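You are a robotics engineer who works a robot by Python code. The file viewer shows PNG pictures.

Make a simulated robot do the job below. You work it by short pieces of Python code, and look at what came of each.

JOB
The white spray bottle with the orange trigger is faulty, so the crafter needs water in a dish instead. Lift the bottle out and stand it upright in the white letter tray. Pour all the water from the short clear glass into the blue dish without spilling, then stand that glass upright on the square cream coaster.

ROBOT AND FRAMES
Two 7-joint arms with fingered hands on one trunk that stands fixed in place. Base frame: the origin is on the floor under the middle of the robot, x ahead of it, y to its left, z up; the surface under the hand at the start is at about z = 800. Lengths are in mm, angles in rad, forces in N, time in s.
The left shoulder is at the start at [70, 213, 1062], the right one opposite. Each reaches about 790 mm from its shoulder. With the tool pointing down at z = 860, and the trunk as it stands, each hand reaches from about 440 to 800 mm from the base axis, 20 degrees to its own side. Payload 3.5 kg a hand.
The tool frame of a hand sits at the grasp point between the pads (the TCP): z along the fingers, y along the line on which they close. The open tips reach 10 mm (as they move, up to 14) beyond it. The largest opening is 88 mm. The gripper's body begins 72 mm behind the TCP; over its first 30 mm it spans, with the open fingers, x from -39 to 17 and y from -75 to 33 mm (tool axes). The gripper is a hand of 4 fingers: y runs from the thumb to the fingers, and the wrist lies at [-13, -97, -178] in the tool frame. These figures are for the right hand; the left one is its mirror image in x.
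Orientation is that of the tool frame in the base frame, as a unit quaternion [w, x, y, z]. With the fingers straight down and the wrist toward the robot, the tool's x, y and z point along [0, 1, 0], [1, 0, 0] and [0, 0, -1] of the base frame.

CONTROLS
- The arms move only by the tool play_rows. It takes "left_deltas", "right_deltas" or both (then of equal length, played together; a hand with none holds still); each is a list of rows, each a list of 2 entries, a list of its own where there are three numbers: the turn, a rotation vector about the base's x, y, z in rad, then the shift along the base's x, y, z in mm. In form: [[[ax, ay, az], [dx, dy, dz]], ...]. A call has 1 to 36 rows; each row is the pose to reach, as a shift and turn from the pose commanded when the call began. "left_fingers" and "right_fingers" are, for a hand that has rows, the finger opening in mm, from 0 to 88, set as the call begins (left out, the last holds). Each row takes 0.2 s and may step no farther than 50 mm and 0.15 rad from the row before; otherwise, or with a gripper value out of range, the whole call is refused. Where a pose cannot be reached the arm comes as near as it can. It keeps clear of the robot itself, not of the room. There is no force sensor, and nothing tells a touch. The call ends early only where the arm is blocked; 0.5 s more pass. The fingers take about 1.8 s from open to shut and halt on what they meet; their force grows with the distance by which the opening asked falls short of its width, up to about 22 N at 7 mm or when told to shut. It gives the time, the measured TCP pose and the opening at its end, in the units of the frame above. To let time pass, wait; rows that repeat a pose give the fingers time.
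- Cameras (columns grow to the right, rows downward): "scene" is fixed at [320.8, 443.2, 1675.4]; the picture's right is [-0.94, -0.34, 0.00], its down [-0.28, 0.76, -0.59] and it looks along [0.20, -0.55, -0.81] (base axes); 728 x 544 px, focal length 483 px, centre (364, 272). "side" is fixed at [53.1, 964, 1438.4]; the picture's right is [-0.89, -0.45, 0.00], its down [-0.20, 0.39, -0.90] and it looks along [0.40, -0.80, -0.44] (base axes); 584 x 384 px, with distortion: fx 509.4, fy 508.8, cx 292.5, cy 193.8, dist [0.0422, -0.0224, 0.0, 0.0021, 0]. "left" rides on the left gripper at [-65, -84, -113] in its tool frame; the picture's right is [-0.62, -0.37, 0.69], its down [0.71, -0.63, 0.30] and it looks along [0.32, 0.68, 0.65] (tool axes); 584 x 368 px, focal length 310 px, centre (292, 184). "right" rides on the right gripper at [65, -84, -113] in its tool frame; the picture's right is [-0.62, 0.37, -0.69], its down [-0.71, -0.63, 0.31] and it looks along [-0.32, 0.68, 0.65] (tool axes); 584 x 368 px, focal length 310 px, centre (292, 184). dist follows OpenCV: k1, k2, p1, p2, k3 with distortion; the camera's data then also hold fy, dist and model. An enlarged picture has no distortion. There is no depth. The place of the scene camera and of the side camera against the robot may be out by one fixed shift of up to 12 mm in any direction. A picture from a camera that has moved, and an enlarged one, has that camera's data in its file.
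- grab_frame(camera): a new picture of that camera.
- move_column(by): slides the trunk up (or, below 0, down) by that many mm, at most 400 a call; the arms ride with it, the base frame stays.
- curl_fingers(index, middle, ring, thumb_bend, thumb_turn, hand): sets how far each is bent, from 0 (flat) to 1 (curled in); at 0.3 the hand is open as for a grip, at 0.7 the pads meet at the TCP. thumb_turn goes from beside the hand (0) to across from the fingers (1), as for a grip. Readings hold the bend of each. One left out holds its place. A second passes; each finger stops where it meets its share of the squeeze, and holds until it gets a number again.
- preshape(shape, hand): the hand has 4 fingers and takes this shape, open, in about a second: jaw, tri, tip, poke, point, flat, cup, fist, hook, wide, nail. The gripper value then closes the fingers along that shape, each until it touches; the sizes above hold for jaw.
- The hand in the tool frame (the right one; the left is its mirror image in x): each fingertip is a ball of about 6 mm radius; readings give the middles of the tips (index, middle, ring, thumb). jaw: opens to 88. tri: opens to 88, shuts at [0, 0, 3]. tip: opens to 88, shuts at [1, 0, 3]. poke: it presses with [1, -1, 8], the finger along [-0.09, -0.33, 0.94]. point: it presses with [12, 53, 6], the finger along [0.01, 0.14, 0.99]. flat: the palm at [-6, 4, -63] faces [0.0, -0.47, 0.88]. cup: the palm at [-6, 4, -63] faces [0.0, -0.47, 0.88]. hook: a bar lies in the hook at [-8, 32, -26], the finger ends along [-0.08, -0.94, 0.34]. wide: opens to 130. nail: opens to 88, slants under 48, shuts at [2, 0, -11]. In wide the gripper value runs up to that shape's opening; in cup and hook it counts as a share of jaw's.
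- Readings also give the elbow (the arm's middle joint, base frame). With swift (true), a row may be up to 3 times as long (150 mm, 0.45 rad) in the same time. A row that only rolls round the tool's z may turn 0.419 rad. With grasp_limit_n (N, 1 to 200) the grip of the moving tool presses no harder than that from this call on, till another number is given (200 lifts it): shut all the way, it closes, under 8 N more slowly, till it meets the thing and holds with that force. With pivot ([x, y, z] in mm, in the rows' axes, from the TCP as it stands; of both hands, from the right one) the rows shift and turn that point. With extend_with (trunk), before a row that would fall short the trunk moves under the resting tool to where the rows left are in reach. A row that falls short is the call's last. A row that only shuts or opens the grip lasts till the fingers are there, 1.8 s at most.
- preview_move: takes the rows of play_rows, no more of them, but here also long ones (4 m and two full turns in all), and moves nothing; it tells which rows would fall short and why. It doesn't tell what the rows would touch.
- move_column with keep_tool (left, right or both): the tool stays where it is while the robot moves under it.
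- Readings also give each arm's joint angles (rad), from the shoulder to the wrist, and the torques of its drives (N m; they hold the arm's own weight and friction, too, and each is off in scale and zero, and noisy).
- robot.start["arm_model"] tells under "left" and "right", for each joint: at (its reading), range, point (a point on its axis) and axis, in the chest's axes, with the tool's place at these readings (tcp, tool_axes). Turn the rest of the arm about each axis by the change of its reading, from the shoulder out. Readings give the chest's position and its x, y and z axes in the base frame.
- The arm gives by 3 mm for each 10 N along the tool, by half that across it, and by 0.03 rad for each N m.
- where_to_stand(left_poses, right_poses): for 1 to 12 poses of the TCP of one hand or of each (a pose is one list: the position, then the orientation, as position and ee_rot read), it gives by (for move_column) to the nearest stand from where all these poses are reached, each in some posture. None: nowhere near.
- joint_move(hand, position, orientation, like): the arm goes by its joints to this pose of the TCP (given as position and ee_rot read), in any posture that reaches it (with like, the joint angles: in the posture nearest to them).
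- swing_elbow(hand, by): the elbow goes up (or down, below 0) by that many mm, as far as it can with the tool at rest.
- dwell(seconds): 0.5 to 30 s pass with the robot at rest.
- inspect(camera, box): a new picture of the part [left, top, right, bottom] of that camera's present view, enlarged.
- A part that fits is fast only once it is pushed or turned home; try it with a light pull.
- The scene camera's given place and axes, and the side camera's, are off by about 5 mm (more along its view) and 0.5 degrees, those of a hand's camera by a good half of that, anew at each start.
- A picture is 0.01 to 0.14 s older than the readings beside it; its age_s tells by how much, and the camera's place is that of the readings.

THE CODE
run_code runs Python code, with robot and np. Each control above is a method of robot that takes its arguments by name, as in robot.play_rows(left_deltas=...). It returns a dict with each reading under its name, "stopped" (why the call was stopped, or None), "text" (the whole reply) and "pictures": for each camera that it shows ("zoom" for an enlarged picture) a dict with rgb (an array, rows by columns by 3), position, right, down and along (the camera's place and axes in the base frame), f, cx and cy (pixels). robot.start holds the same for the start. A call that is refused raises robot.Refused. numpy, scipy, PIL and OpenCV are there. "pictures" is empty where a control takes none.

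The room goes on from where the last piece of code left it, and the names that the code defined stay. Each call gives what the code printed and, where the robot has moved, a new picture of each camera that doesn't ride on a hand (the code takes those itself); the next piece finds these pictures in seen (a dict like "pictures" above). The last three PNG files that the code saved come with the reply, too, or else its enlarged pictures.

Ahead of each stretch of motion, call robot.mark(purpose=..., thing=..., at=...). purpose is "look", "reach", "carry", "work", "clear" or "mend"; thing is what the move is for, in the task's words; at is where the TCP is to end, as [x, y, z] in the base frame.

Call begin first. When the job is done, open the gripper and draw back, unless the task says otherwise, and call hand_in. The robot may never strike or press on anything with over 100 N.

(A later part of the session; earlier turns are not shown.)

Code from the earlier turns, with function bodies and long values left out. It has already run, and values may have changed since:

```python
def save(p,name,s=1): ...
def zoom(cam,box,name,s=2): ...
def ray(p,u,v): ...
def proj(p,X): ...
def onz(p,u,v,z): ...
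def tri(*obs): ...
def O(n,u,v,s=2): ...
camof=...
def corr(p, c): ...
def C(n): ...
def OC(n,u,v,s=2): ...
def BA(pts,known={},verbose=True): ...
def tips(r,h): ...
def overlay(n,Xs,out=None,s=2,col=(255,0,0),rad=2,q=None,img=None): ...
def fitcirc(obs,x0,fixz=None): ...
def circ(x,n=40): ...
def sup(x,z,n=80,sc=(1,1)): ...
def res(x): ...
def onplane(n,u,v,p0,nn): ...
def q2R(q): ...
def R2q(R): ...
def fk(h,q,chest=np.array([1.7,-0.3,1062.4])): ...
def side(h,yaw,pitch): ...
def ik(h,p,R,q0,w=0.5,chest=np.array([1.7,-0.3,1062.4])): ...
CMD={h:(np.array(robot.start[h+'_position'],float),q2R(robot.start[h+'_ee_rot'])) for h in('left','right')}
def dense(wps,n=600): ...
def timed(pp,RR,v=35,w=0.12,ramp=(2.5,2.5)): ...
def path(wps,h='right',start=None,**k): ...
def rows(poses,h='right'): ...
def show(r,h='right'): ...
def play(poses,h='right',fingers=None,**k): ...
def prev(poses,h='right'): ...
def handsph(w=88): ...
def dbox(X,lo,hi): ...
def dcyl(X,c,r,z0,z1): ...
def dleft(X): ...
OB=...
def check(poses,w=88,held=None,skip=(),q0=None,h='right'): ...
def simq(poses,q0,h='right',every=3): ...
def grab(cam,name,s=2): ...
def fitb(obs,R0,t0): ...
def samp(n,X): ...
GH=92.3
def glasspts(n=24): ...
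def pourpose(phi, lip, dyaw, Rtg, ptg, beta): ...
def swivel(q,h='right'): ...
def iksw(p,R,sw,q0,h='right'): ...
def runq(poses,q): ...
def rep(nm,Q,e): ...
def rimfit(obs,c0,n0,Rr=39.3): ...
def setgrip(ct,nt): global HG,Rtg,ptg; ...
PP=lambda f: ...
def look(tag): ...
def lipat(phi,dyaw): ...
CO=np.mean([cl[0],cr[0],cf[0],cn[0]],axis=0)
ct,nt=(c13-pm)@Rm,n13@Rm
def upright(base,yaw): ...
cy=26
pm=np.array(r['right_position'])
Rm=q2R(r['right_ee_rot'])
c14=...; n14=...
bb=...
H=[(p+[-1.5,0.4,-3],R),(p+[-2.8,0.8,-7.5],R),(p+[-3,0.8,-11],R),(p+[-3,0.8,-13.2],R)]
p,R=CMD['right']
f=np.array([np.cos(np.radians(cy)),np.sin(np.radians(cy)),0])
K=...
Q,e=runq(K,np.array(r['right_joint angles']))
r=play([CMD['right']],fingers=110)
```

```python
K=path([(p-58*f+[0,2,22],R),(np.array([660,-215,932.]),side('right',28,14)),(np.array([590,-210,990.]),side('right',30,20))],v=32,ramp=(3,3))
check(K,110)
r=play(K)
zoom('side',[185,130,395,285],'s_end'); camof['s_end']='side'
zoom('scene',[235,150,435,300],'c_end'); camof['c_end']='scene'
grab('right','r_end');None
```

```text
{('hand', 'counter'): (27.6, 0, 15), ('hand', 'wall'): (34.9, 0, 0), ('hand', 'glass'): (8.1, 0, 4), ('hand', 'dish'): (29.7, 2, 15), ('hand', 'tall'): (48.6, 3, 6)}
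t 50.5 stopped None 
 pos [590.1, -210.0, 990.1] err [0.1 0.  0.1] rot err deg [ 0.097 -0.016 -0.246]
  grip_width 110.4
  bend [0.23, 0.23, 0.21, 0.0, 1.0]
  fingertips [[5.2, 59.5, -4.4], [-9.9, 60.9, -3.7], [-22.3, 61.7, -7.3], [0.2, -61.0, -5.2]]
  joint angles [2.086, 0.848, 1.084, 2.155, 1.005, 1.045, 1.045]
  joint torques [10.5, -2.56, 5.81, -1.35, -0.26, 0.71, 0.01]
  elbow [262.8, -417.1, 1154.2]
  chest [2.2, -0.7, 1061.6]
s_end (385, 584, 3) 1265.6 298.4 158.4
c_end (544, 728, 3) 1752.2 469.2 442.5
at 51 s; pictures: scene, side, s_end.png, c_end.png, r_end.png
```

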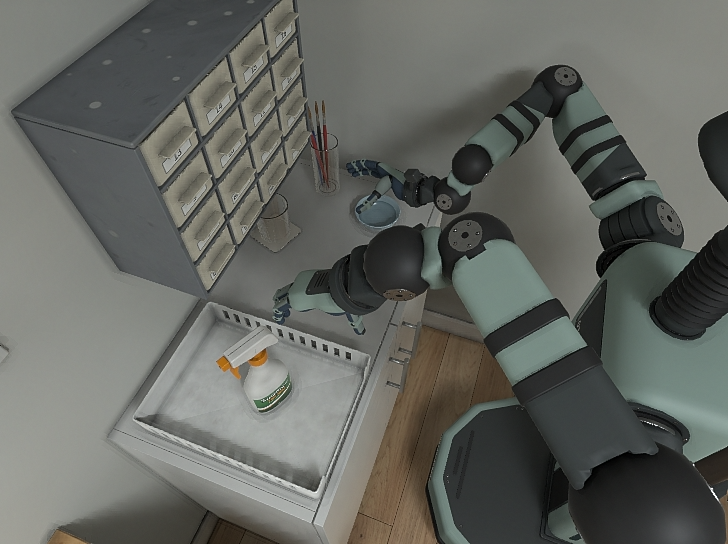

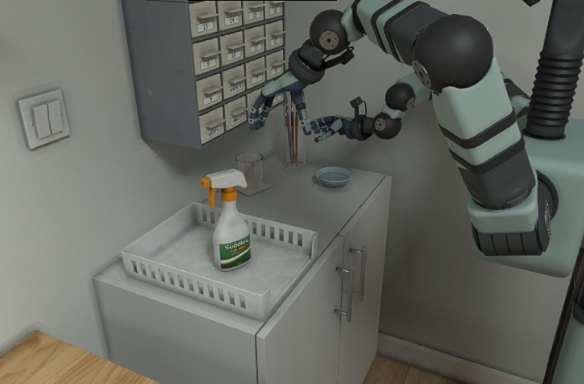

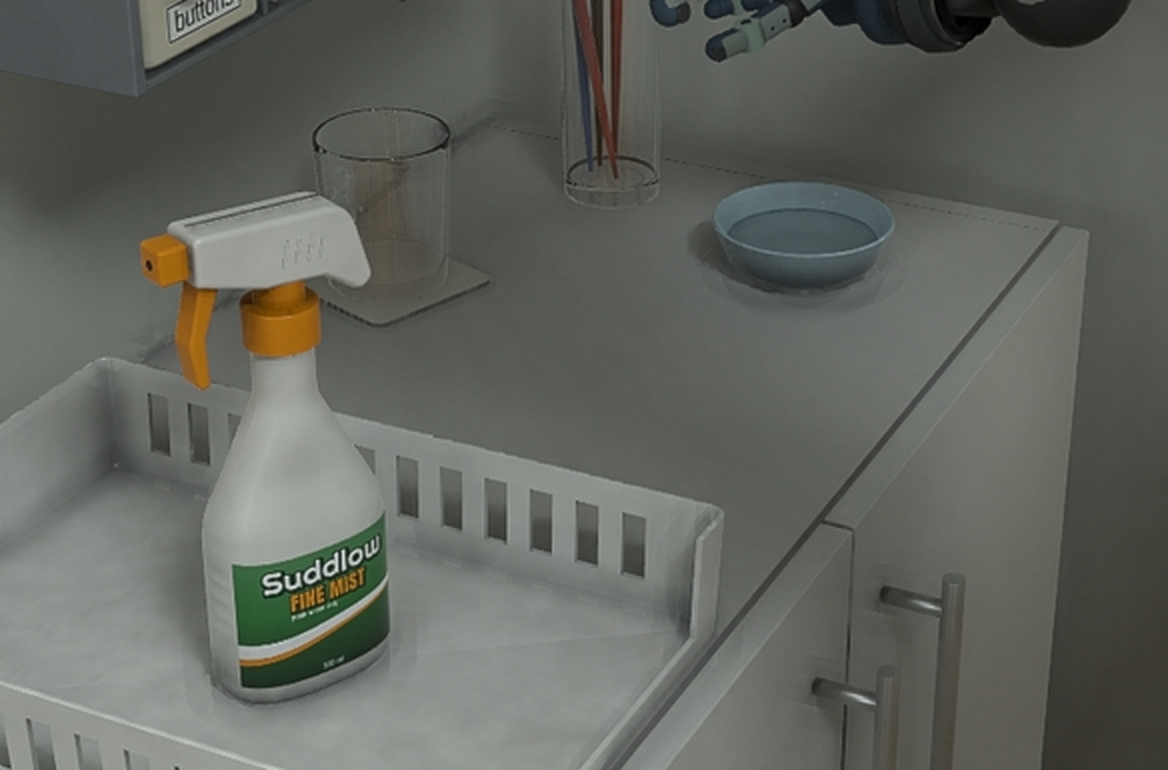

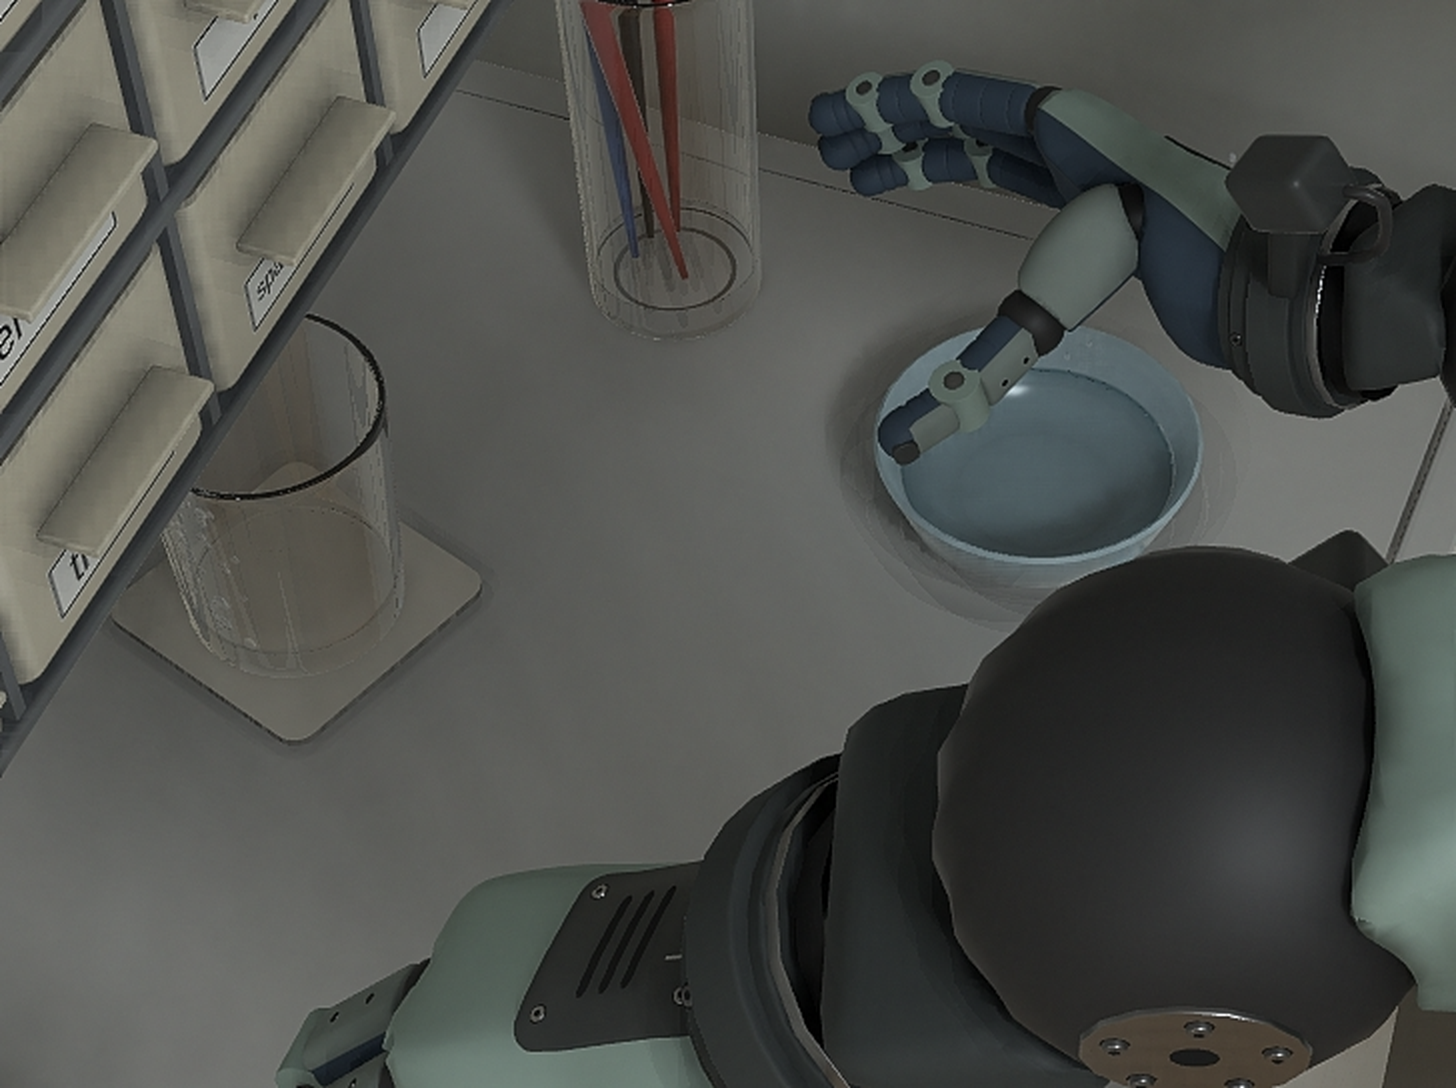

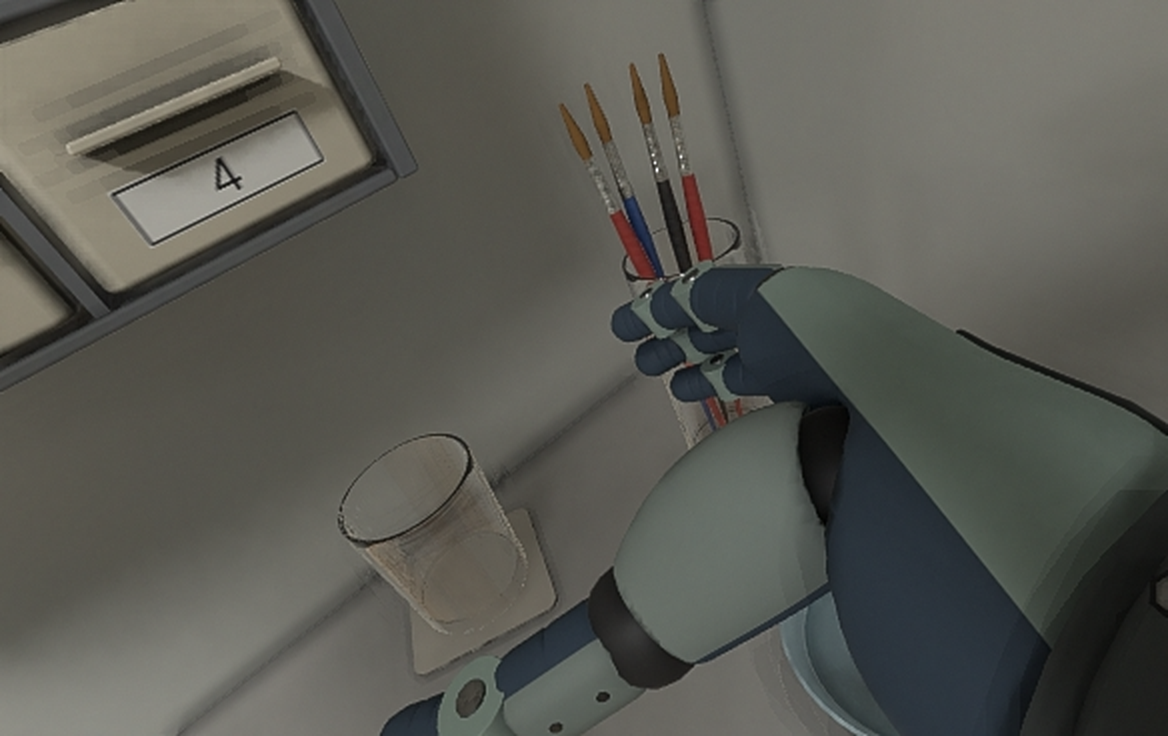

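Request:
hand_in()

```text
Handed in.
```

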